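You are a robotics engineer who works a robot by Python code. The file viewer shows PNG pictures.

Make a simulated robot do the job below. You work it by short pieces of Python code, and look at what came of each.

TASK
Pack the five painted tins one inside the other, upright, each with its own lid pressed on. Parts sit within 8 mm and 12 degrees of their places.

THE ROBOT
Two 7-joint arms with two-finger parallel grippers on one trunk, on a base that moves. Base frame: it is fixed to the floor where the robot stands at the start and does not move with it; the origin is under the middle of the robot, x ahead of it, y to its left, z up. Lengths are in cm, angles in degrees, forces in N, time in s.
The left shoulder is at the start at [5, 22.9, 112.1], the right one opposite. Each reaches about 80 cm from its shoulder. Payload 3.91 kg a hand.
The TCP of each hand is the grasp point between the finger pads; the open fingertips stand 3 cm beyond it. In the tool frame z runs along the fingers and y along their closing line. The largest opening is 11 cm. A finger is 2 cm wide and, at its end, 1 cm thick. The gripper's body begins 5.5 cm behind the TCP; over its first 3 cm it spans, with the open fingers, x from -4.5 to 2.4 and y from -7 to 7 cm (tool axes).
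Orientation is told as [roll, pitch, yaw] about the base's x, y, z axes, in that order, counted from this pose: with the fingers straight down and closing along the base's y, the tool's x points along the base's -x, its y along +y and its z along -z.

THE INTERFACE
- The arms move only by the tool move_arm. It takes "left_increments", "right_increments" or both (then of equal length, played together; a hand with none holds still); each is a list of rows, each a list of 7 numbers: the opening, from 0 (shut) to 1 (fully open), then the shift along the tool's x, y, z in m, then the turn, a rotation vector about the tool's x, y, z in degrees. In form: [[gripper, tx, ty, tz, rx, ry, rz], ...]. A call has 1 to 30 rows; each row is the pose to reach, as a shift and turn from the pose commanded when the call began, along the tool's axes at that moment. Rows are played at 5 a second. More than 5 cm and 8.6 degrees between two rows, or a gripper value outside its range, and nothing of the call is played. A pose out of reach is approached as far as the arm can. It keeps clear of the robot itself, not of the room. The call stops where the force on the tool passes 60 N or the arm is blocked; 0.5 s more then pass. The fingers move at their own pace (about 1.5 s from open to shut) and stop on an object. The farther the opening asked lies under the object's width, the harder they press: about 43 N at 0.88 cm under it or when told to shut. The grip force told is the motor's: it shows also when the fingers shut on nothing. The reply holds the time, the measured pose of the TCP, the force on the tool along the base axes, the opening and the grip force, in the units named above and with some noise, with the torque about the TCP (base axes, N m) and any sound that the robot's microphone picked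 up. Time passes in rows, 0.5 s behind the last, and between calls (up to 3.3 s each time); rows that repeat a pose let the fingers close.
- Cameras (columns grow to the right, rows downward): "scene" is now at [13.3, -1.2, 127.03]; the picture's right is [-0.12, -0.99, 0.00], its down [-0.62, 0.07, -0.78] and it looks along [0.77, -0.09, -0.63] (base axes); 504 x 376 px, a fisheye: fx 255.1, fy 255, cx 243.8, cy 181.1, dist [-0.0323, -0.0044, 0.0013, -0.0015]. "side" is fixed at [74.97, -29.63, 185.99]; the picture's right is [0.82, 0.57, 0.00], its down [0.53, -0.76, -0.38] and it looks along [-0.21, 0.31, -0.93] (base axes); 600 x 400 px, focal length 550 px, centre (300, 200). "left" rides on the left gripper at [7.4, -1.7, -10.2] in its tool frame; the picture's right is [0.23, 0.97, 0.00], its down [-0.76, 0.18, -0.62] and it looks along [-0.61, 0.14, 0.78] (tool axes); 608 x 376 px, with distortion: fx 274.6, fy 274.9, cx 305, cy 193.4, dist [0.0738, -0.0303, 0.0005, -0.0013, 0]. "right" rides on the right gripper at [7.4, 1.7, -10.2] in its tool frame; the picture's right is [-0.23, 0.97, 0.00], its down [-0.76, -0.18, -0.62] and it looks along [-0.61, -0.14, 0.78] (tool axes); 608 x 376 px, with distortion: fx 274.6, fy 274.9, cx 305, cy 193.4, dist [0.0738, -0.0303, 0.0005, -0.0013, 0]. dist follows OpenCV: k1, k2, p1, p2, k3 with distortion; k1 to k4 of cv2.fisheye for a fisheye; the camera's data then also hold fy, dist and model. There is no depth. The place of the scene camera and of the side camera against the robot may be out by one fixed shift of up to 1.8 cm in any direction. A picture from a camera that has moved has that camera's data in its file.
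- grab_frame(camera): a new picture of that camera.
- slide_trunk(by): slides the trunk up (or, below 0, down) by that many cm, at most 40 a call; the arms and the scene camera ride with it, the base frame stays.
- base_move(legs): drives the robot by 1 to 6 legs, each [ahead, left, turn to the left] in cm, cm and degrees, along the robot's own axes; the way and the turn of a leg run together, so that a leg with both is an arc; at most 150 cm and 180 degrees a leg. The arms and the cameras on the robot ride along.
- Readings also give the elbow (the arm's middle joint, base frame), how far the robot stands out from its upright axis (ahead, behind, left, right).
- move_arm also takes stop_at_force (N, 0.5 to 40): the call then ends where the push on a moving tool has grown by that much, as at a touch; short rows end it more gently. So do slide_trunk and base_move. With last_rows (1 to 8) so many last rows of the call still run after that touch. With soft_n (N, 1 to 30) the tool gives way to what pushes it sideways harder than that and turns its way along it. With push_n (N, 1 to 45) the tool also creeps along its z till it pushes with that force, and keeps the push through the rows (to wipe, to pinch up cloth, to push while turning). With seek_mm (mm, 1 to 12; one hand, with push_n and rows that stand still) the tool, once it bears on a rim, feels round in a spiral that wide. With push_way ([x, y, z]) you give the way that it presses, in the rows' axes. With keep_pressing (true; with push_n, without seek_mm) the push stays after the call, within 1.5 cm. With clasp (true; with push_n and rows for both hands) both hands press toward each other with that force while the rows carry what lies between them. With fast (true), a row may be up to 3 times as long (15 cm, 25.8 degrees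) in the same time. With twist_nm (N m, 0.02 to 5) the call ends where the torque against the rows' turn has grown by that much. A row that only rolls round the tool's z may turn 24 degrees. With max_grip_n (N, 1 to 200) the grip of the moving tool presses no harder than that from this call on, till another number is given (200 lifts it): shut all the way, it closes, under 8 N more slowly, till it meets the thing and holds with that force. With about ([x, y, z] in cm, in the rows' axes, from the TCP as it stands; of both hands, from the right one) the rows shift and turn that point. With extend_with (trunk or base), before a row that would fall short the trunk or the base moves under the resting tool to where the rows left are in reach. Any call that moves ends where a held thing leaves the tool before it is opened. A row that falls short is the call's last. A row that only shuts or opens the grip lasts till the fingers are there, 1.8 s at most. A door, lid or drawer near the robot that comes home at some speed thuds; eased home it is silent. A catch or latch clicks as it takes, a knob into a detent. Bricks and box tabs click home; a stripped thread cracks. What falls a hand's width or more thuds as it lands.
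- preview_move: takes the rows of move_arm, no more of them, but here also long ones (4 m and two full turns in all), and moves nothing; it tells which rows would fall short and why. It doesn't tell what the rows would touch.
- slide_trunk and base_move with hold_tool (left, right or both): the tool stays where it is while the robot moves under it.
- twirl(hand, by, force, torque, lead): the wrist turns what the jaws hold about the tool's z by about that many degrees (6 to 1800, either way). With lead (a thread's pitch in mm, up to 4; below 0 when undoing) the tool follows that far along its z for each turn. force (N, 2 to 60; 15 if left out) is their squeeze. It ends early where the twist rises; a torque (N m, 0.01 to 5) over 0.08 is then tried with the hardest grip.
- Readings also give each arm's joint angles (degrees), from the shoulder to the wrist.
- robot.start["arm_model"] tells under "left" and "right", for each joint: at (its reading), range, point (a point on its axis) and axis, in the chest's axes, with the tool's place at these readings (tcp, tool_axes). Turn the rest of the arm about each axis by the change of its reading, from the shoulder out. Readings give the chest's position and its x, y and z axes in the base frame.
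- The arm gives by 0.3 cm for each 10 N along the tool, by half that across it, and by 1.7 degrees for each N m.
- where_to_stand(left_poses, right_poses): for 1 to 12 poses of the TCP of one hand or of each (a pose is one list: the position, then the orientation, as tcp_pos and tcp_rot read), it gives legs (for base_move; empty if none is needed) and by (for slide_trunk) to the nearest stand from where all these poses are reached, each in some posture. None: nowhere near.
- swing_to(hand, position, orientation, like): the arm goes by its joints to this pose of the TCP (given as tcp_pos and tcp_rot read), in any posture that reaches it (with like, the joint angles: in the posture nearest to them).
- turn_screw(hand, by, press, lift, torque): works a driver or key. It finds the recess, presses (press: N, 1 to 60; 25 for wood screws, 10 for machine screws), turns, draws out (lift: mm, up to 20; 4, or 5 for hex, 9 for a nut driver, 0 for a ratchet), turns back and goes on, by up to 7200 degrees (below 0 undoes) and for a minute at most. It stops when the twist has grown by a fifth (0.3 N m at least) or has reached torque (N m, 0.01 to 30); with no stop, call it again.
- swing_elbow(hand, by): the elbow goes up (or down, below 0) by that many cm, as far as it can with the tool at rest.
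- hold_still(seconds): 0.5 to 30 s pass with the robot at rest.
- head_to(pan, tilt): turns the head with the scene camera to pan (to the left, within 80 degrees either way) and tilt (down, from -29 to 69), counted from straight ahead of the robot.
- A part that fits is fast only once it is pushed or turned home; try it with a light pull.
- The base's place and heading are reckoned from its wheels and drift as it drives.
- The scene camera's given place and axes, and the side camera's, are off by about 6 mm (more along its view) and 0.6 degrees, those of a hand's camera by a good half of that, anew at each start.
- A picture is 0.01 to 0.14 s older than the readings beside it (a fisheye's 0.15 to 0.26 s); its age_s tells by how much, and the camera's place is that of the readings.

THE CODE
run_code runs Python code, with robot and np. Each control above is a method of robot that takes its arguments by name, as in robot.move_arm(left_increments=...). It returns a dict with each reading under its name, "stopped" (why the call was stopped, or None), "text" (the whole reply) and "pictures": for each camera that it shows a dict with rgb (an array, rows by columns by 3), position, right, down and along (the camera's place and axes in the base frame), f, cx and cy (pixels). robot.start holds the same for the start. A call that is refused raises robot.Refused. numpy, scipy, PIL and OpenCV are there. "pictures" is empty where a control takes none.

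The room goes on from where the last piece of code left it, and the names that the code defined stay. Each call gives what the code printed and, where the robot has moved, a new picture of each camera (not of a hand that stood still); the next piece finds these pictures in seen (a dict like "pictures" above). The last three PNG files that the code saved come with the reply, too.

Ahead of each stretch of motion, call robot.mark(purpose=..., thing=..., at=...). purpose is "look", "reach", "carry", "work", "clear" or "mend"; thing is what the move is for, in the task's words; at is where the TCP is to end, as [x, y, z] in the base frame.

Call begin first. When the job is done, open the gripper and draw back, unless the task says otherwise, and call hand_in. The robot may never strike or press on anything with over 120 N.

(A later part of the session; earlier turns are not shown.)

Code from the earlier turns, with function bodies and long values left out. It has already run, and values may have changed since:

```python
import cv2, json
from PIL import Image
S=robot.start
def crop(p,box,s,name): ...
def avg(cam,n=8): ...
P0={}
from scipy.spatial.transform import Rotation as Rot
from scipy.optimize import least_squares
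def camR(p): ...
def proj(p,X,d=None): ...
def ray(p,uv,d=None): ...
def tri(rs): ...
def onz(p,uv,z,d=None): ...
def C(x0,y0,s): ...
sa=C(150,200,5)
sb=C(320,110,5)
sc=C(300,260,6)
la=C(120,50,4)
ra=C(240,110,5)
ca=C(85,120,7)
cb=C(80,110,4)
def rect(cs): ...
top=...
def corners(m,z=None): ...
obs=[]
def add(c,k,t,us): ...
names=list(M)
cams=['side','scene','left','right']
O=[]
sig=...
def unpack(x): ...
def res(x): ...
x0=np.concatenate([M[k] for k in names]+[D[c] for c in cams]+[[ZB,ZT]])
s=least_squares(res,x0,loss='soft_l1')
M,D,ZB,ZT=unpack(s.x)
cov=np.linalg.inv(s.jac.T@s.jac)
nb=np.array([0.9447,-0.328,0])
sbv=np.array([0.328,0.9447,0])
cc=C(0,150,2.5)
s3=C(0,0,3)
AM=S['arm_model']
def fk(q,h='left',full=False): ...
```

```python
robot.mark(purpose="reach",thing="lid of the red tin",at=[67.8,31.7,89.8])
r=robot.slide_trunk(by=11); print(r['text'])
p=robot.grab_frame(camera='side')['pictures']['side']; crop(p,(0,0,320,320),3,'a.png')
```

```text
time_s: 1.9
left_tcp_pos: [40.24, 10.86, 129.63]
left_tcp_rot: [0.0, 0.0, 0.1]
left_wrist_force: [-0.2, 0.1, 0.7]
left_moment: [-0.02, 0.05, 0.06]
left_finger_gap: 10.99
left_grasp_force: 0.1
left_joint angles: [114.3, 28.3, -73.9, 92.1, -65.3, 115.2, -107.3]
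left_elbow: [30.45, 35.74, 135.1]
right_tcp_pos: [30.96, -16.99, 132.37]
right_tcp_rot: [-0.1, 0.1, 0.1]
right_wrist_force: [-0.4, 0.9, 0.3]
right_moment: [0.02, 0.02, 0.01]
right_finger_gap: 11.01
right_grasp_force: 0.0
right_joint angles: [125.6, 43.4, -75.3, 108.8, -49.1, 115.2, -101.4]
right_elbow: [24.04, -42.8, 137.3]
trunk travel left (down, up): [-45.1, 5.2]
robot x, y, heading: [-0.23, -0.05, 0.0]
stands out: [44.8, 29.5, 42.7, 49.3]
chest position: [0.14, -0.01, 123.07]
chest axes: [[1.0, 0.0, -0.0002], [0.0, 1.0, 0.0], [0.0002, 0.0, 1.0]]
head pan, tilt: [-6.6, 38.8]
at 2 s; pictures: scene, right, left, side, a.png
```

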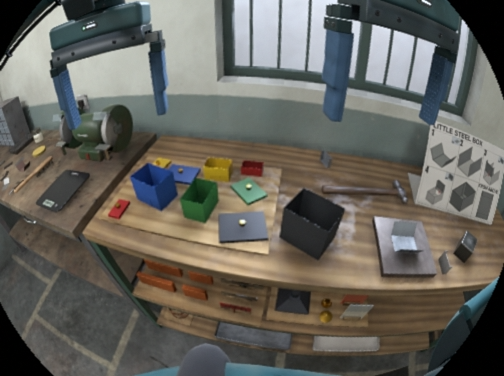

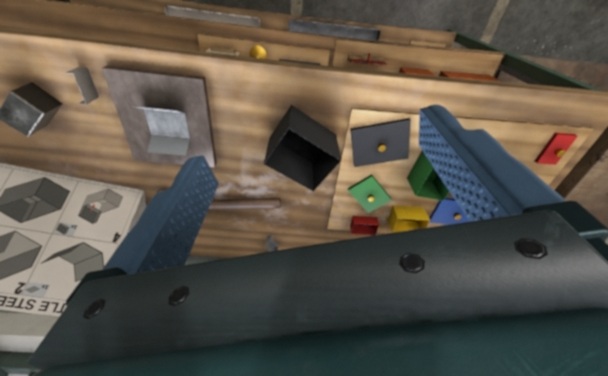

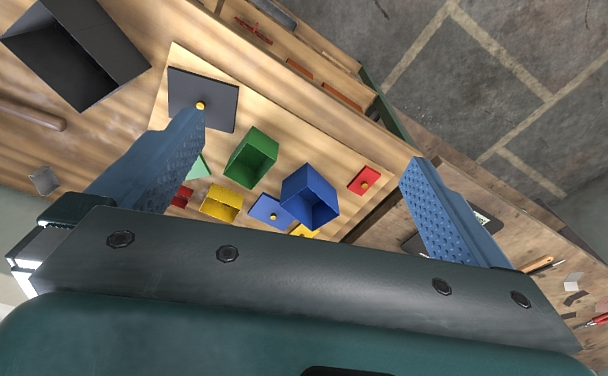

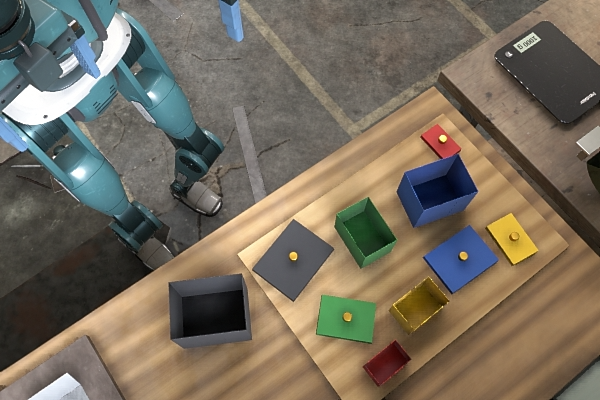

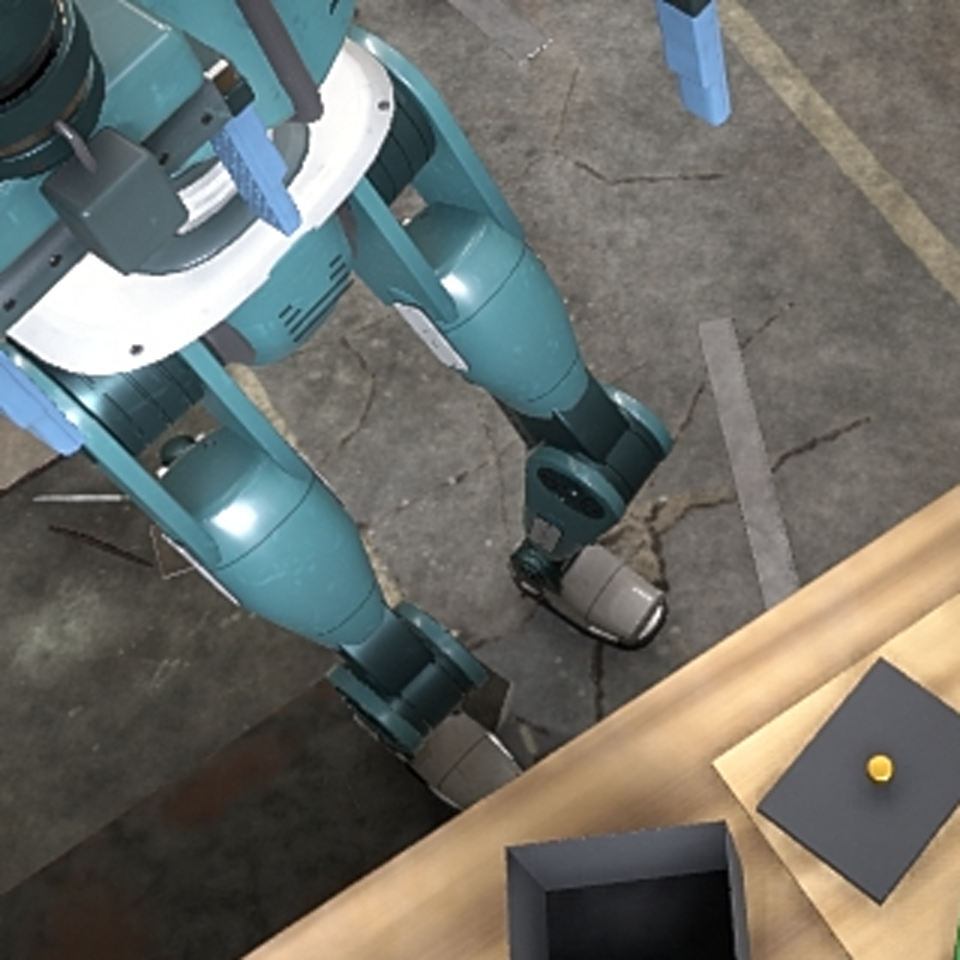

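```python
P1={c:avg(c,4)[0] for c in cams}
for z in [45,50,55]:
    print(z,[onz(P0['side'],s3(*u),z,D['side'])[:2] for u in [(671,445),(622,510),(487,683),(420,750)]])
print('toe',onz(P0['side'],s3(662,625),3,D['side']))
for z in [80,85,90,95,100]: print('belly',z,onz(P0['side'],s3(285,358),z,D['side']),onz(P0['side'],s3(315,118),z,D['side']),onz(P0['side'],s3(285,255),z,D['side']))
R0=np.diag([-1.,1,-1])
def Rof(rpy): return Rot.from_euler('xyz',rpy,degrees=True).as_matrix()@R0
def rpyof(R): return Rot.from_matrix(R@R0).as_euler('xyz',degrees=True)
lo,hi=np.array(AM['left']['range']).T
def ik(X,yaw,st,q0):
    Rz=Rot.from_euler('z',st[2],degrees=True).as_matrix(); c=np.array([st[0],st[1],st[3]])
    def f(q):
        x,T=fk(q); return np.r_[Rz@x+c-X,30*Rot.from_matrix((Rz@T).T@Rof([0,0,yaw])).as_rotvec(),.002*(q-q0)[:6]]
    s=least_squares(f,np.clip(q0,lo+1,hi-1),bounds=(lo,hi)); P=fk(s.x,full=True)[2]
    return s.x,np.linalg.norm(s.fun[:6]),Rz@P[3]+c
pos=16.5*nb+10*sbv; st=[pos[0],pos[1],-45,123]; print(st)
q=np.array([70,30,-50,70,-50,90,-60.])
for n,X,y in [('Rl',[67.8,31.7,89.7],72),('R',[81.4,-12,92],163),('Yl',[89,21.5,89.7],63),('Y',[80.8,-.5,94],162),('G',[65.8,5.1,96],64),('Gl',[71.6,-9.3,89.7],116),('B',[72.4,19.5,108],145),('Bl',[83,12.5,89.7],159),('K',[52,-22.6,111],132),('Kl',[57.3,-5.7,89.7],178)]:
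    qq,e,el=ik(np.array(X),y,st,q); print(n,qq.round(0),round(e,2),el)
```

```text
45 [array([14.66, 19.21]), array([15.15, 11.11]), array([16.02, -9.41]), array([ 15.27, -17.65])]
50 [array([16.79, 17.5 ]), array([17.26,  9.69]), array([ 18.1 , -10.11]), array([ 17.38, -18.06])]
55 [array([18.92, 15.79]), array([19.37,  8.27]), array([ 20.18, -10.8 ]), array([ 19.49, -18.46])]
toe [10.77 13.97  3.  ]
belly 80 [ 1.9  -3.46 80.  ] [-11.16  13.91  80.  ] [-4.29  3.16 80.  ]
belly 85 [ 5.34 -4.66 85.  ] [-7.1  11.88 85.  ] [-0.56  1.64 85.  ]
belly 90 [ 8.78 -5.86 90.  ] [-3.05  9.86 90.  ] [ 3.17  0.12 90.  ]
belly 95 [12.22 -7.07 95.  ] [ 1.01  7.83 95.  ] [ 6.9  -1.39 95.  ]
belly 100 [ 15.65  -8.27 100.  ] [  5.06   5.81 100.  ] [ 10.63  -2.91 100.  ]
[np.float64(18.86755), np.float64(4.034999999999999), -45, 123]
Rl [ 49. 118. -98. 116. -92.  42. -66.] 0.0 [ 51.76  43.63 131.15]
R [  70.   44.  -78.   68. -103.   83.   51.] 0.0 [ 68.61  14.88 115.18]
Yl [ 49.  81. -69.  69. -88.  69. -86.] 0.0 [ 63.91  34.3  119.2 ]
Y [  61.   64.  -68.   88. -102.   85.   49.] 0.0 [ 67.38  26.21 116.22]
G [  52.   83.  -66.  127. -103.   81.  -26.] 0.0 [ 63.75  34.68 119.99]
Gl [  60.   52.  -75.   94. -109.   83.   22.] 0.0 [ 67.85  20.2  113.15]
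B [ 66. 110. -65. 120. -82.  89.  21.] 0.0 [ 54.03  43.3  127.38]
Bl [ 49.  80. -69.  87. -96.  71.  32.] 0.0 [ 64.22  33.73 118.73]
K [ 88.  22. -75. 100. -89. 105.  75.] 0.0 [ 66.34   2.72 122.43]
Kl [  53.   55.  -77.  123. -117.   86.  110.] 0.0 [ 66.86  22.66 111.56]
at 2 s; pictures: none, as the robot has not moved
```

```python
robot.mark(purpose="reach",thing="lid of the red tin",at=[67.8,31.7,89.8])
r=robot.base_move(legs=[[14.5,10.2,-45]]); print(r['text'])
r=robot.head_to(pan=52,tilt=48); print(r['stopped'])
last=r
```

```text
time_s: 8.5
left_tcp_pos: [52.74, -12.41, 129.64]
left_tcp_rot: [0.0, 0.0, -38.1]
left_wrist_force: [0.5, 0.1, 0.2]
left_moment: [0.03, -0.06, -0.01]
left_finger_gap: 10.99
left_grasp_force: 0.0
left_joint angles: [114.3, 28.3, -73.9, 92.1, -65.3, 115.2, -107.4]
left_elbow: [60.59, 13.08, 135.31]
right_tcp_pos: [28.26, -28.62, 132.47]
right_tcp_rot: [0.0, 0.0, -38.1]
right_wrist_force: [0.1, -0.2, -0.6]
right_moment: [0.01, -0.03, 0.04]
right_finger_gap: 11.01
right_grasp_force: 0.1
right_joint angles: [125.7, 43.3, -75.2, 108.7, -49.1, 115.2, -101.5]
right_elbow: [7.0, -44.63, 137.47]
trunk travel left (down, up): [-45.0, 5.3]
robot x, y, heading: [14.32, 3.55, -38.4]
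stands out: [44.7, 29.5, 42.7, 49.3]
chest position: [14.47, 3.87, 123.01]
chest axes: [[0.7863, -0.6178, 0.0], [0.6178, 0.7863, 0.0], [0.0, 0.0, 1.0]]
head pan, tilt: [-6.6, 38.8]
stops so far: 1
stopped in leg 1: the robot was blocked (the scanner: something stands in the base's way); the commanded pose is now the measured one
None
at 10 s; pictures: scene, right, left, side
```

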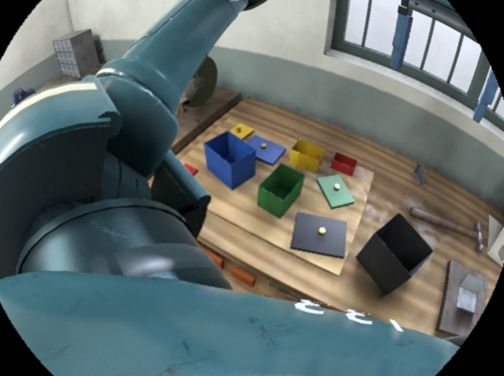

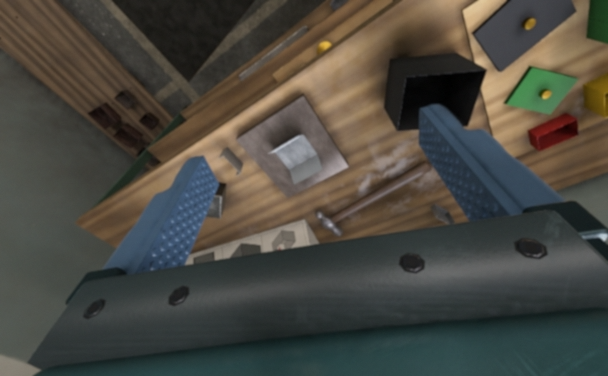

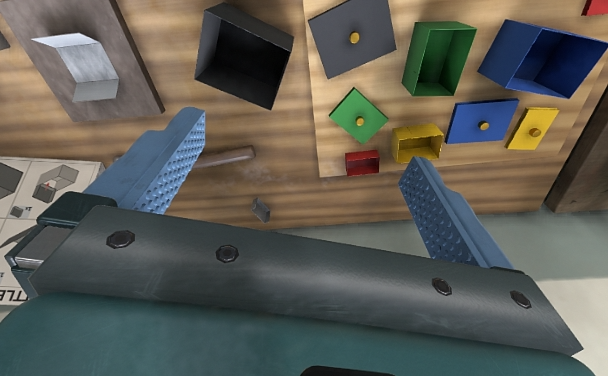

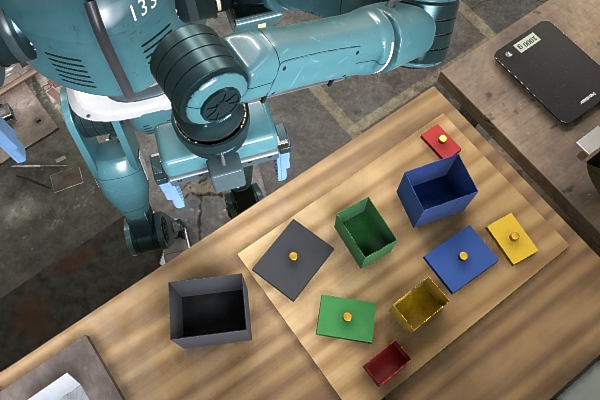

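```python
P2={c:avg(c,5)[0] for c in cams}
print(last['text'])
def rel(X0,Ra,X,R,g):
    return [float(g)]+[float(v) for v in Ra.T@(np.array(X)-X0)/100]+[float(v) for v in np.degrees(Rot.from_matrix(Ra.T@R).as_rotvec())]
X0=np.array(last['left_tcp_pos']);Ra=Rof(last['left_tcp_rot'])
seq=[([62,10,115],20),([67.8,31.7,98],72),([67.8,31.7,89.7],72),([67.8,31.7,103],72),([76,8,103],120),([81.4,-12,98],163),([81.4,-12,91.5],163),([80.8,-.5,99],162),([80.8,-.5,92],162),([85,10,102],110),([89,21.5,89.5],63)]
print(robot.preview_move(left_increments=[rel(X0,Ra,X,Rof([0,0,y]),.4) for X,y in seq])['text'])
crop(P2['left'],(290,0,608,190),4,'a.png')
```

```text
time_s: 10.2
left_tcp_pos: [52.74, -12.41, 129.64]
left_tcp_rot: [0.0, 0.0, -38.1]
left_wrist_force: [-0.2, 0.0, -0.1]
left_moment: [-0.03, 0.03, -0.02]
left_finger_gap: 10.99
left_grasp_force: 0.0
left_joint angles: [114.3, 28.3, -73.9, 92.1, -65.3, 115.2, -107.4]
left_elbow: [60.59, 13.08, 135.31]
right_tcp_pos: [28.26, -28.62, 132.47]
right_tcp_rot: [0.0, 0.0, -38.1]
right_wrist_force: [1.0, 0.0, -0.1]
right_moment: [-0.04, -0.04, 0.02]
right_finger_gap: 11.01
right_grasp_force: 0.0
right_joint angles: [125.7, 43.3, -75.2, 108.7, -49.1, 115.2, -101.5]
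right_elbow: [7.0, -44.63, 137.47]
trunk travel left (down, up): [-45.0, 5.3]
robot x, y, heading: [14.32, 3.55, -38.4]
stands out: [44.7, 29.5, 42.7, 49.3]
chest position: [14.47, 3.87, 123.01]
chest axes: [[0.7863, -0.6178, 0.0], [0.6178, 0.7863, 0.0], [0.0, 0.0, 1.0]]
head pan, tilt: [52.0, 48.0]
stops so far: 1
left hand would fall short: row 6, 7, 8, 9, 10 (row 6: joint 7 at its end (1 is at the shoulder); short by 9.6 cm and 142.0 degrees; another posture of the arm reaches the last pose; with extend_with the robot looks for a place from which the rows are in reach)
at 10 s; pictures: scene, side, a.png
```

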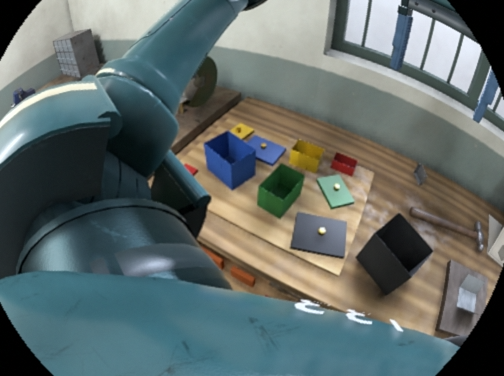

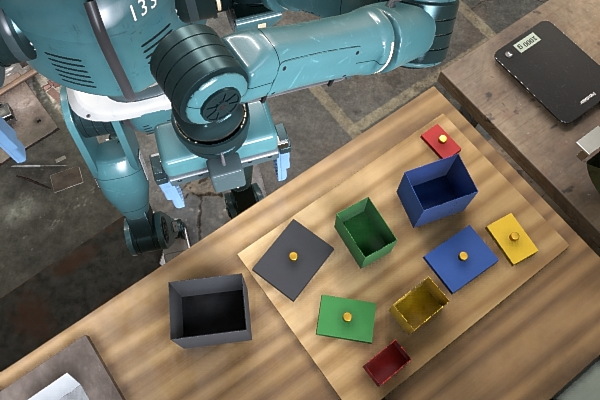

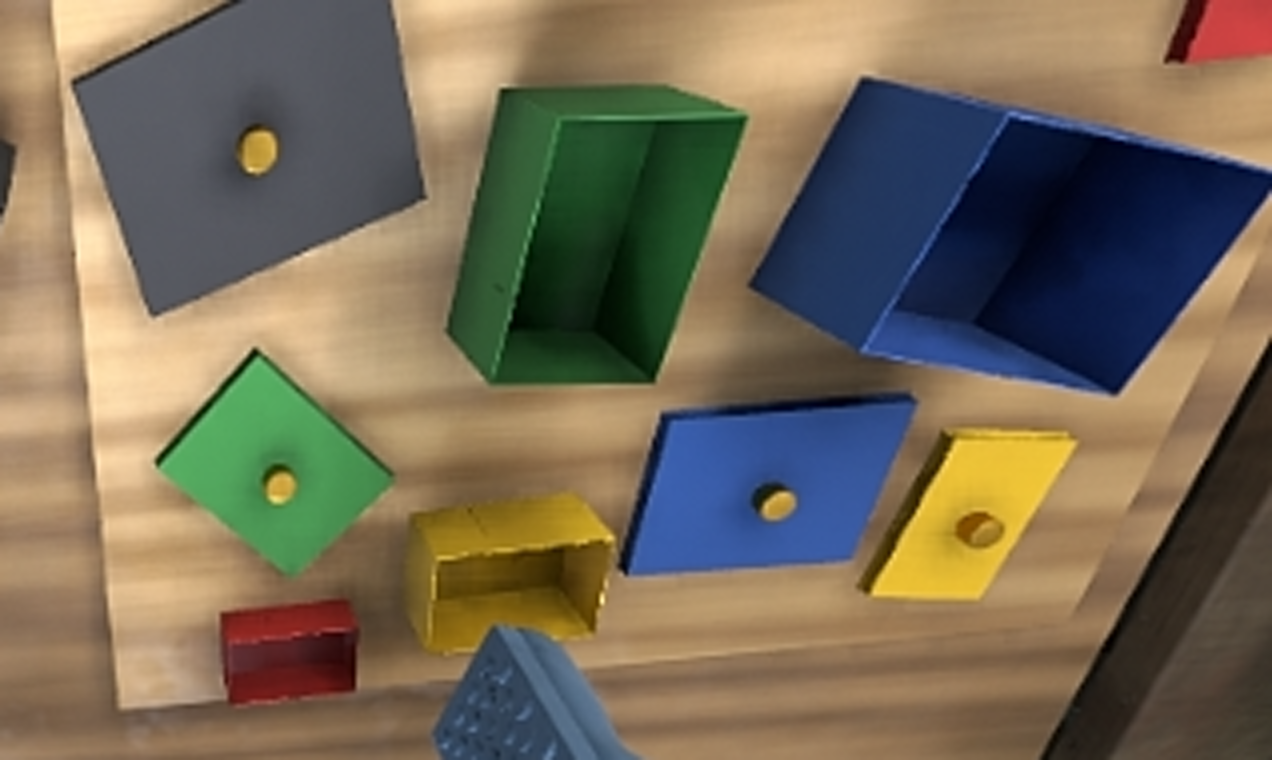

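```python
def prev(seq,rd=None):
    rd=rd or last
    X0=np.array(rd['left_tcp_pos']);Ra=Rof(rd['left_tcp_rot']); y0=rd['left_tcp_rot'][2]
    if y0<-100: y0+=360
    rows=[[.4]+[float(v) for v in Ra.T@(np.array(X)-X0)/100]+[0,0,float(-(y-y0))] for X,y in seq]
    return robot.preview_move(left_increments=rows)['text']
print(prev(seq))
print(prev([([62,10,115],20),([65.8,5.1,104],64),([65.8,5.1,94],64),([71.6,-9.3,100],116),([71.6,-9.3,89.5],116),([72.4,19.5,108],145),([72.4,19.5,96],145),([83,12.5,89.5],159),([72.4,19.5,111],145),([52,-22.6,111],132),([52,-22.6,97],132),([57.3,-5.7,89.5],178)]))
from scipy.ndimage import map_coordinates, gaussian_filter1d
from scipy.spatial import ConvexHull
def lin(im): return (im.astype(np.float32)/255)
def cls(rgb):
    hsv=cv2.cvtColor(np.clip(rgb,0,255).astype(np.uint8).reshape(-1,1,3),cv2.COLOR_RGB2HSV)[:,0].astype(int); h,s_,v=hsv.T
    o=np.full(len(h),'?')
    o[(h>=6)&(h<=24)&(s_>25)]='w'
    o[((h<5)|(h>168))&(s_>90)]='R'
    o[(h>=18)&(h<=33)&(s_>165)]='Y'
    o[(h>=40)&(h<=80)&(s_>60)]='G'
    o[(h>=105)&(h<=125)&(s_>110)]='B'
    o[((s_<75)&(v<170)&((h>30)|(s_<25)))|(v<25)&(o=='?')]='K'
    o[(v<60)&(s_<90)]='K'
    return o
def box8(m,zb): return np.vstack([corners(m),corners(m,zb)])
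def campos(p,d): return np.array(p['position'])+camR(p)@d[:3]
def sil(V,c):
    faces=[(0,1,2,3),(4,5,6,7)]+[(i,(i+1)%4,4+(i+1)%4,4+i) for i in range(4)]; cen=V.mean(0); cnt={}
    for f in faces:
        fc=V[list(f)].mean(0)
        if (fc-cen)@(c-fc)>0:
            for i in range(4):
                e=tuple(sorted((f[i],f[(i+1)%4]))); cnt[e]=cnt.get(e,0)+1
    return [e for e,n in cnt.items() if n==1],[e for e,n in cnt.items() if n==2]
def samp(im,P): return np.stack([map_coordinates(im[...,k].astype(np.float32),[P[...,1],P[...,0]],order=1,mode='nearest') for k in range(3)],-1)
def find_edges(p,d,V,col,w=3,mask=None,step=3,only=None,T=None):
    out=[]; H,W_=p['rgb'].shape[:2]; cen=proj(p,V.mean(0),d)[0]; c=campos(p,d); al=np.array(p['along'])
    for e in sil(V,c)[0]:
        if only and e not in only: continue
        a,b=V[e[0]],V[e[1]]
        if min((a-c)@al,(b-c)@al)<2: continue
        n=int(np.clip(np.linalg.norm(np.diff(proj(p,[a,b],d),axis=0))/step,0,24))
        if n<2: continue
        ts=np.linspace(.08,.92,n); X=a+ts[:,None]*(b-a); U=proj(p,X,d); Tn=proj(p,X+.01*(b-a),d)-U; Tn/=np.linalg.norm(Tn,axis=1)[:,None]
        N=np.stack([Tn[:,1],-Tn[:,0]],1); N*=np.sign(((U-cen)*N).sum(1))[:,None]
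        ss=np.arange(-w-3,w+3.01,.25); pr=samp(p['rgb'],U[:,None]+ss[None,:,None]*N[:,None])
        g=np.linalg.norm(gaussian_filter1d(pr,2.5,axis=1,order=1),axis=2)*4
        for i in range(n):
            u=U[i]
            if ((X[i]-c)@al)/np.linalg.norm(X[i]-c)<.55: continue
            if not(4<u[0]<W_-5 and 4<u[1]<H-5): continue
            if mask is not None and mask[int(u[1]),int(u[0])]: continue
            cl=cls(pr[i]); best=None
            for j in range(12,len(ss)-12):
                if g[i,j]>=g[i,j-1] and g[i,j]>g[i,j+1] and g[i,j]>10 and cl[j-9]==col and cl[j+10]!=col and (cl[j+10]=='w' or cl[j+10] in 'RYG' or (T and cl[j+10] in T)):
                    if best is None or g[i,j]>g[i,best]: best=j
            if best is None: continue
            j=best; dj=.5*(g[i,j-1]-g[i,j+1])/(g[i,j-1]-2*g[i,j]+g[i,j+1]); out.append((e[0],e[1],ts[i],*(u+(ss[j]+.25*dj)*N[i]),*N[i]))
    return np.array(out).reshape(-1,7)
def eres(p,d,V,E):
    a=V[E[:,0].astype(int)];b=V[E[:,1].astype(int)]
    return ((proj(p,a+E[:,2:3]*(b-a),d)-E[:,3:5])*E[:,5:7]).sum(1)
def draw(p,d,Vs,box,s,name,Es=(),pts=()):
    x0,y0,x1,y1=box; im=cv2.resize(p['rgb'][y0:y1,x0:x1],None,fx=s,fy=s,interpolation=cv2.INTER_CUBIC).copy()
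    f=lambda U:(((U-[x0,y0]+.5)*s-.5)*16).astype(np.int32)
    for V in Vs:
        a,b=sil(V,campos(p,d))
        for e in a+b:
            X=V[e[0]]+np.linspace(0,1,12)[:,None]*(V[e[1]]-V[e[0]]); Y=X-campos(p,d)
            ok=(Y@np.array(p['along']))/np.linalg.norm(Y,axis=1)>.55
            if ok.sum()>1: cv2.polylines(im,[f(proj(p,X[ok],d))],False,(255,255,255),1,cv2.LINE_AA,4)
    for E in Es:
        for u in f(E[:,3:5]): cv2.circle(im,tuple(int(v) for v in u),24,(255,0,255),-1,cv2.LINE_AA,4)
    for X in pts:
        for u in f(proj(p,X,d)): cv2.circle(im,tuple(int(v) for v in u),20,(0,255,255),-1,cv2.LINE_AA,4)
    Image.fromarray(im).save(name)
draw(P2['left'],D['left'],[box8(M[k],ZT if k=='K' else ZB) for k in names],(180,0,608,190),3,'a.png')
draw(P2['scene'],D['scene'],[box8(M[k],ZT if k=='K' else ZB) for k in names],(180,110,450,300),4,'b.png')
```

```text
every row is in reach
every row is in reach
at 10 s; pictures: scene, side, a.png, b.png
```

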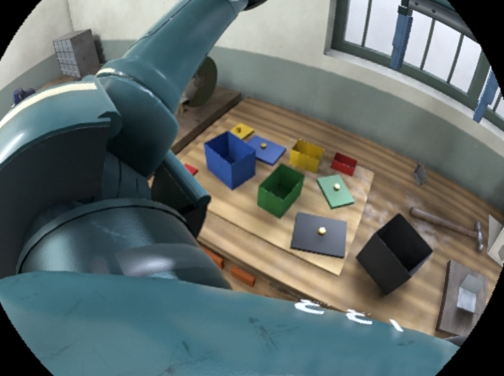

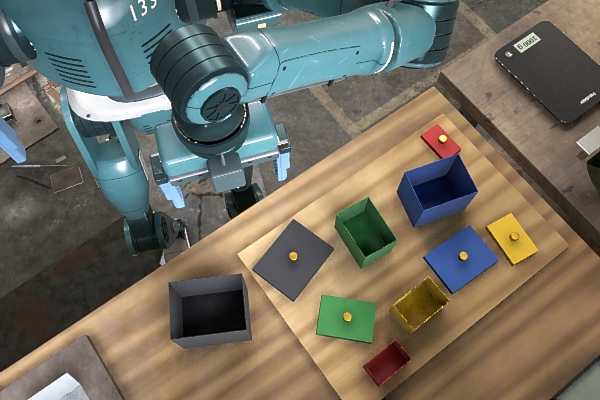

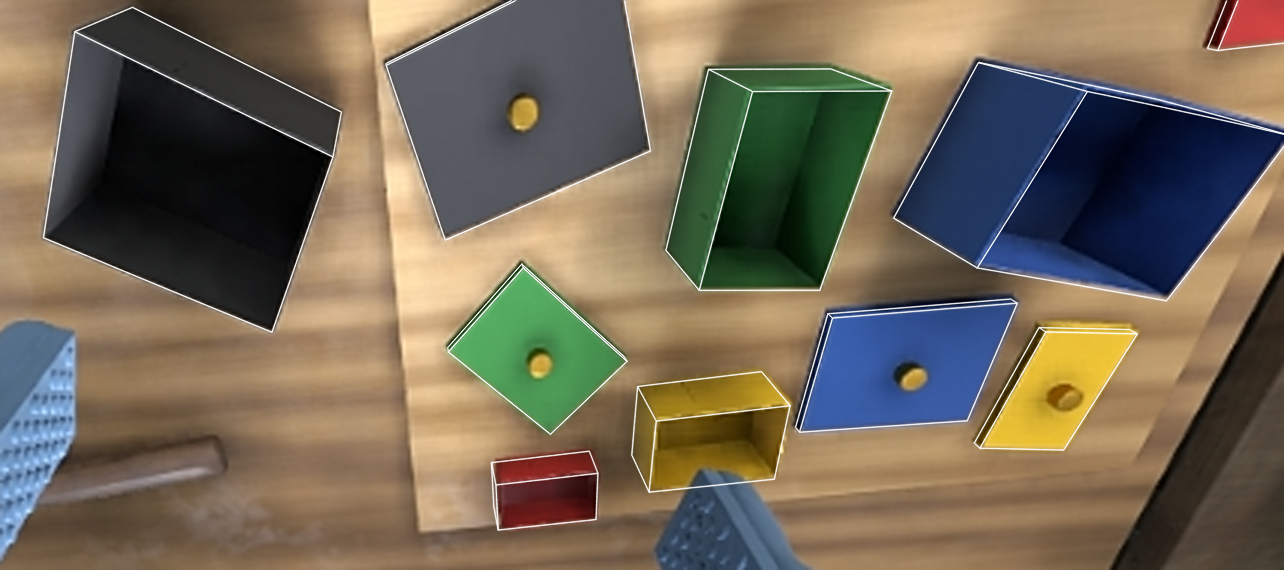

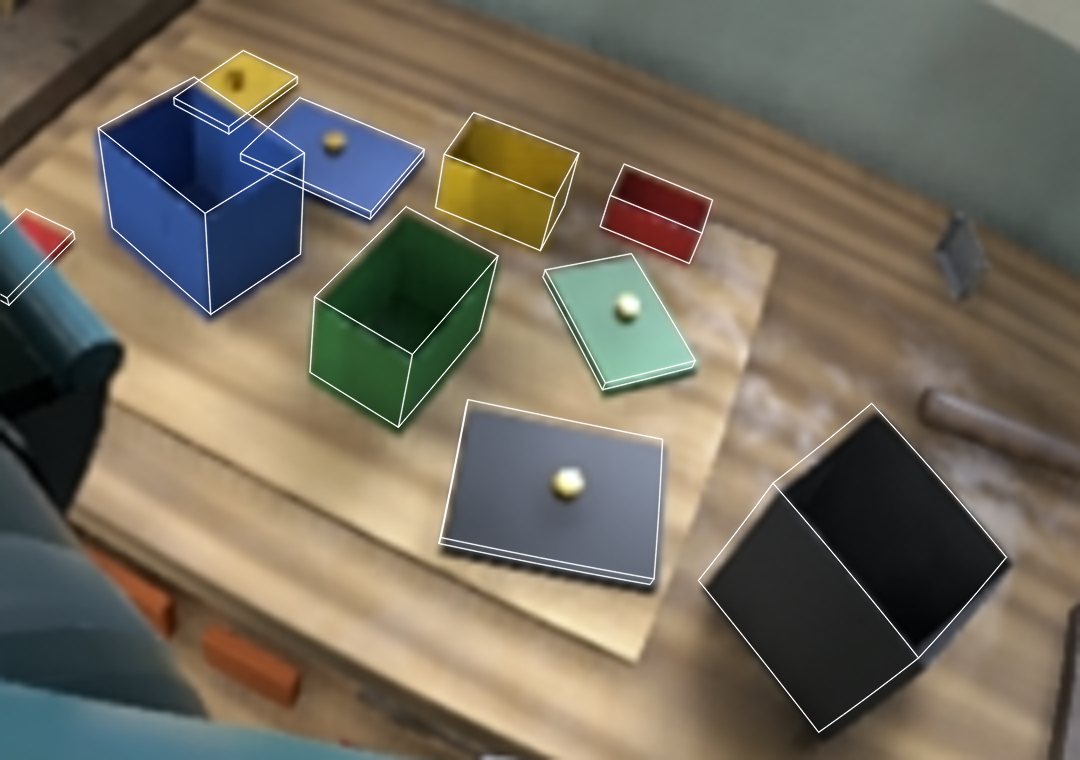

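```python
from scipy.spatial.transform import Slerp
CMD=dict(X=np.array(last['left_tcp_pos']),e=np.array(last['left_tcp_rot'],float),g=1.0)
LOG=[]
def show(r):
    print('t',r['time_s'],'pos',r['left_tcp_pos'],'rot',r['left_tcp_rot'],'F',r['left_wrist_force'],'M',r['left_moment'],'gap',r['left_finger_gap'],'grip',r['left_grasp_force'],'elbow',r['left_elbow'],'q',r['left_joint angles'],'chest',r['chest position'])
    known=('time_s','left_tcp','left_wrist_force:','left_moment:','left_finger','left_grasp','left_joint','left_elbow','right_','trunk travel','robot x','stands out','chest','head pan','stops so far')
    for l in r['text'].split('\n'):
        if not l.startswith(known): print('  >>',l)
def sync(r):
    e=np.array(r['left_tcp_rot'],float); e[2]+=360*round((CMD['e'][2]-e[2])/360); CMD['X']=np.array(r['left_tcp_pos'],float); CMD['e']=e
def play(poses,**kw):
    global last
    Ra=Rof(CMD['e']); rows=[rel(CMD['X'],Ra,q[:3],Rof(q[3:6]),np.clip(q[6],0,1)) for q in poses]
    r=robot.move_arm(left_increments=rows,**kw); last=r; LOG.append((np.array(poses[-1]),{k:v for k,v in r.items() if k!='pictures'}))
    CMD.update(X=np.array(poses[-1][:3],float),e=np.array(poses[-1][3:6],float),g=float(poses[-1][6]))
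    if r['stopped'] or 'push_n' in kw or 'soft_n' in kw: sync(r)
    show(r); return r
def cur(): return np.r_[CMD['X'],CMD['e'],CMD['g']]
def W(x,y,z,yaw,g=None,roll=0,pitch=0): return np.array([x,y,z,roll,pitch,yaw,CMD['g'] if g is None else g],float)
def path(wps,v=4.2,w=7.8,rad=4):
    P=[cur()]+[np.array(q,float) for q in wps]; pts=[P[0]]
    for i in range(1,len(P)-1):
        l1=np.linalg.norm(P[i][:3]-P[i-1][:3])+1e-6;l2=np.linalg.norm(P[i+1][:3]-P[i][:3])+1e-6
        a=P[i]+(P[i-1]-P[i])*min(.5,rad/l1); b=P[i]+(P[i+1]-P[i])*min(.5,rad/l2)
        pts+=[(1-t)**2*a+2*t*(1-t)*P[i]+t*t*b for t in np.linspace(0,1,12)]
    pts=np.array(pts+[P[-1]]); dd=np.diff(pts,axis=0)
    s=np.r_[0,np.cumsum(np.maximum(np.linalg.norm(dd[:,:3],axis=1)/v,np.linalg.norm(dd[:,3:6],axis=1)/w)+1e-9)]
    n=2
    while True:
        st=np.minimum(1,np.minimum(np.arange(n)+.6,np.arange(n)[::-1]+.5)*.4)
        if st.sum()>=s[-1]: break
        n+=1
    assert n<=30,n
    u=np.cumsum(st)/st.sum()*s[-1]
    return np.stack([np.interp(u,s,pts[:,k]) for k in range(7)],1)
def go(wps,v=4.2,w=7.8,rad=4,**kw): return play(path(wps,v,w,rad),**kw)
robot.mark(purpose="reach",thing="lid of the red tin",at=[67.7,31.7,89.8])
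go([W(66,27,108,58,.34),W(67.7,31.7,100,72,.34),W(67.7,31.7,94,72,.34)],rad=8)
V1={c:avg(c,5)[0] for c in ['left','side','scene']}
print(V1['left']['position'],camR(V1['left']))
```

```text
t 14.4 pos [67.69, 31.63, 94.03] rot [0.1, 0.0, 71.8] F [-0.3, 0.5, 0.0] M [0.04, 0.01, 0.0] gap 3.68 grip 0.1 elbow [43.09, 47.77, 118.4] q [109.5, 113.0, -121.1, 108.4, -101.2, 80.4, -71.6] chest [14.45, 3.89, 122.87]
  >> left joints allow a turn about the tool's z of: [100.0, -260.0]
[ 67.15  24.07 103.9 ] [[-1.    0.07  0.05]
 [ 0.09  0.78  0.62]
 [ 0.    0.62 -0.78]]
at 14 s; pictures: scene, left, side
```

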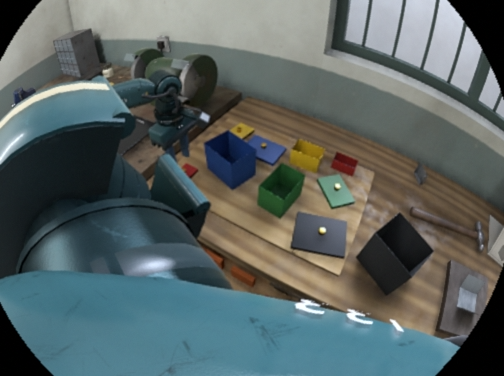

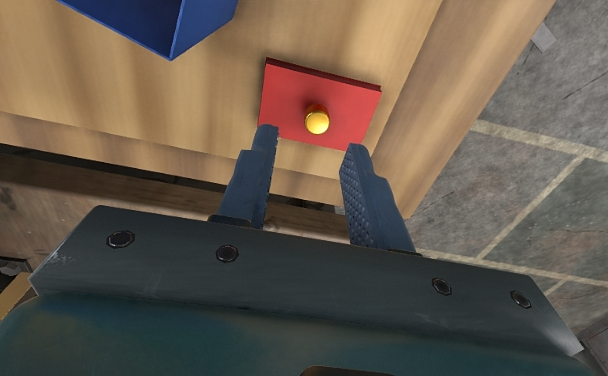

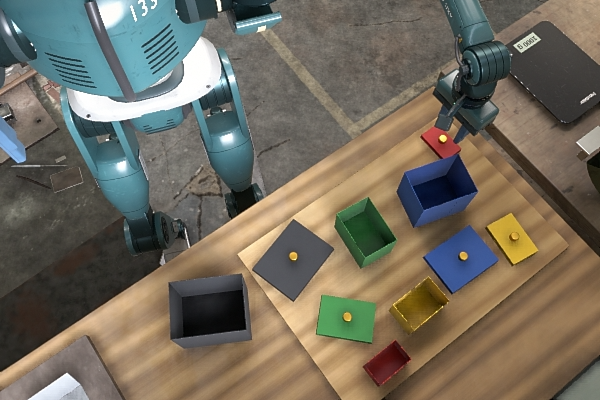

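```python
for rd,p in [(S,P0['left']),(last,V1['left'])]:
    Ra=Rof(rd['left_tcp_rot']); print(Ra.T@(p['position']-np.array(rd['left_tcp_pos']))); print(np.array2string(Ra.T@camR(p),precision=4))
views=[dict(p=P0['side'],c='side',old=False,objs=names,sg=.3),
 dict(p=P0['left'],c='left',old=True,objs=['K','Kl','G','B','Rl'],sg=.3),
 dict(p=P1['left'],c='left',old=True,objs=['K','Kl','G','B','Rl','Y','Bl'],sg=.3),
 dict(p=P2['left'],c='left',old=False,objs=names,sg=.3),
 dict(p=V1['left'],c='left',old=False,objs=['B','Rl'],sg=.4),
 dict(p=P0['right'],c='right',old=True,objs=['K','Kl','Gl'],sg=.6),
 dict(p=P2['right'],c='right',old=False,objs=['K','Kl','Gl','R'],sg=.6),
 dict(p=P2['scene'],c='scene',old=False,objs=['K','Kl','G','B','Y','R'],sg=.8)]
sig['left']=[.25,.25,.35,.35,.35,.35]
G_=dict(M={k:np.array(M[k]) for k in names},D={c:np.array(D[c]) for c in cams},z=np.array([ZB,ZT]),dr=np.zeros(3),bias=np.zeros(4))
for v in views: v['n']=np.zeros(6)
def objV(g,k,old=False):
    V=box8(g['M'][k],g['z'][1] if k.rstrip('0123456789')=='K' else g['z'][0])
    if old:
        c=np.array([65,0,0]); V=(V-c)@Rot.from_euler('z',g['dr'][2],degrees=True).as_matrix().T+c+[g['dr'][0],g['dr'][1],0]
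    return V
def gpack(g): return np.concatenate([g['M'][k] for k in g['M']]+[g['D'][c] for c in cams]+[g['z'],g['dr'],g['bias']]+[v['n'] for v in views])
def gun(x):
    i=0;g=dict(M={},D={})
    for k in G_['M']: g['M'][k]=x[i:i+6];i+=6
    for c in cams: g['D'][c]=x[i:i+6];i+=6
    g['z']=x[i:i+2];g['dr']=x[i+2:i+5];g['bias']=x[i+5:i+9]; return g,x[i+9:].reshape(-1,6)
EXTRA=[]
def gres(x):
    g,ns=gun(x); r=[]
    for v,n in zip(views,ns):
        for k,E in v['E'].items():
            if len(E): r.append((eres(v['p'],g['D'][v['c']]+n,objV(g,k,v['old']),E)+g['bias'][cams.index(v['c'])])/v['sg']/2)
        r.append(n/[.04,.04,.04,.08,.08,.08])
    for c in cams: r.append(g['D'][c]/sig[c])
    r.append(g['dr']/[.5,.5,.7]); r.append(g['bias']/.25)
    r.append([(g['M'][k][5]-g['M']['Kl'][5])/.02 for k in ['Bl','Gl','Yl','Rl']])
    for f in EXTRA: r.append(f(g))
    return np.concatenate(r)
def gfit(ws=(4,2),vs=None):
    global G_
    for w in ws:
        for v in (vs or views): v['E']={k:find_edges(v['p'],G_['D'][v['c']]+v['n'],objV(G_,k,v['old']),k[0],w=w,mask=v.get('mask')) for k in v['objs']}
        s=least_squares(gres,gpack(G_),loss='soft_l1',f_scale=.8,max_nfev=8,x_scale='jac'); G_,ns=gun(s.x)
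        for v,n in zip(views,ns): v['n']=n
    sd=gun(np.sqrt(np.diag(np.linalg.inv(s.jac.T@s.jac))))[0]
    for k in G_['M']: print(k,G_['M'][k],sd['M'][k])
    print(G_['D'],sd['D']['left'],G_['z'],G_['dr'],G_['bias'],np.sqrt(np.mean(s.fun**2)))
import time; t0=time.time(); gfit((5,2)); print(time.time()-t0)
def vdraw(v,box,s,name): draw(v['p'],G_['D'][v['c']]+v['n'],[objV(G_,k,v['old']) for k in v['objs']],box,s,name,list(v['E'].values()))
vdraw(views[4],(60,0,420,200),3,'a.png'); vdraw(views[0],(150,100,580,400),3,'c.png')
crop(V1['left'],(230,45,400,190),7,'b.png')
```

```text
[  7.24  -1.7  -10.12]
[[ 0.2286 -0.761  -0.6071]
 [ 0.9735  0.1793  0.1419]
 [ 0.0009 -0.6235  0.7818]]
[ 7.35 -1.83 -9.87]
[[ 0.2288 -0.762  -0.6058]
 [ 0.9735  0.1779  0.144 ]
 [-0.0019 -0.6226  0.7825]]
K [ 51.95 -22.7   41.98  12.12   9.41  95.81] [0.22 0.17 0.25 0.08 0.07 0.39]
B [72.33 19.52 55.39 10.86  8.03 94.7 ] [0.3  0.26 0.28 0.08 0.06 0.4 ]
G [ 65.71   5.09 -25.09   9.56   6.74  92.63] [0.26 0.2  0.29 0.07 0.05 0.4 ]
Y [80.92 -0.59 73.02  8.17  5.38 90.7 ] [0.34 0.21 0.49 0.08 0.07 0.42]
R [ 81.44 -12.01  72.68   6.93   4.03  88.6 ] [0.35 0.2  0.6  0.07 0.07 0.44]
Kl [57.25 -5.81 87.48 12.57  9.73 86.45] [0.22 0.17 0.26 0.08 0.07 0.43]
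Bl [82.96 12.5  69.46 11.02  8.36 86.48] [0.36 0.25 0.35 0.1  0.07 0.43]
Gl [71.45 -9.37 26.16  9.96  7.12 86.45] [0.29 0.18 0.37 0.08 0.06 0.43]
Yl [ 89.04  21.57 -26.63   8.59   5.5   86.46] [0.4  0.3  0.56 0.08 0.09 0.43]
Rl [ 67.68  31.73 -18.34   7.31   4.47  86.44] [0.29 0.33 0.56 0.08 0.07 0.43]
{'side': array([ 0.3 , -0.34,  0.49,  0.25, -0.03, -0.35]), 'scene': array([-0.14,  0.4 ,  0.44, -0.12,  0.17,  0.5 ]), 'left': array([-0.02,  0.14, -0.07, -0.01, -0.06, -0.11]), 'right': array([ 0.06,  0.06,  0.48, -0.01, -0.4 ,  0.09])} [0.19 0.19 0.25 0.09 0.15 0.18] [85.53 84.8 ] [ 0.11 -0.11 -0.28] [0.1  0.04 0.24 0.09] 0.5744206003417383
10.585593700408936
at 14 s; pictures: a.png, c.png, b.png
```

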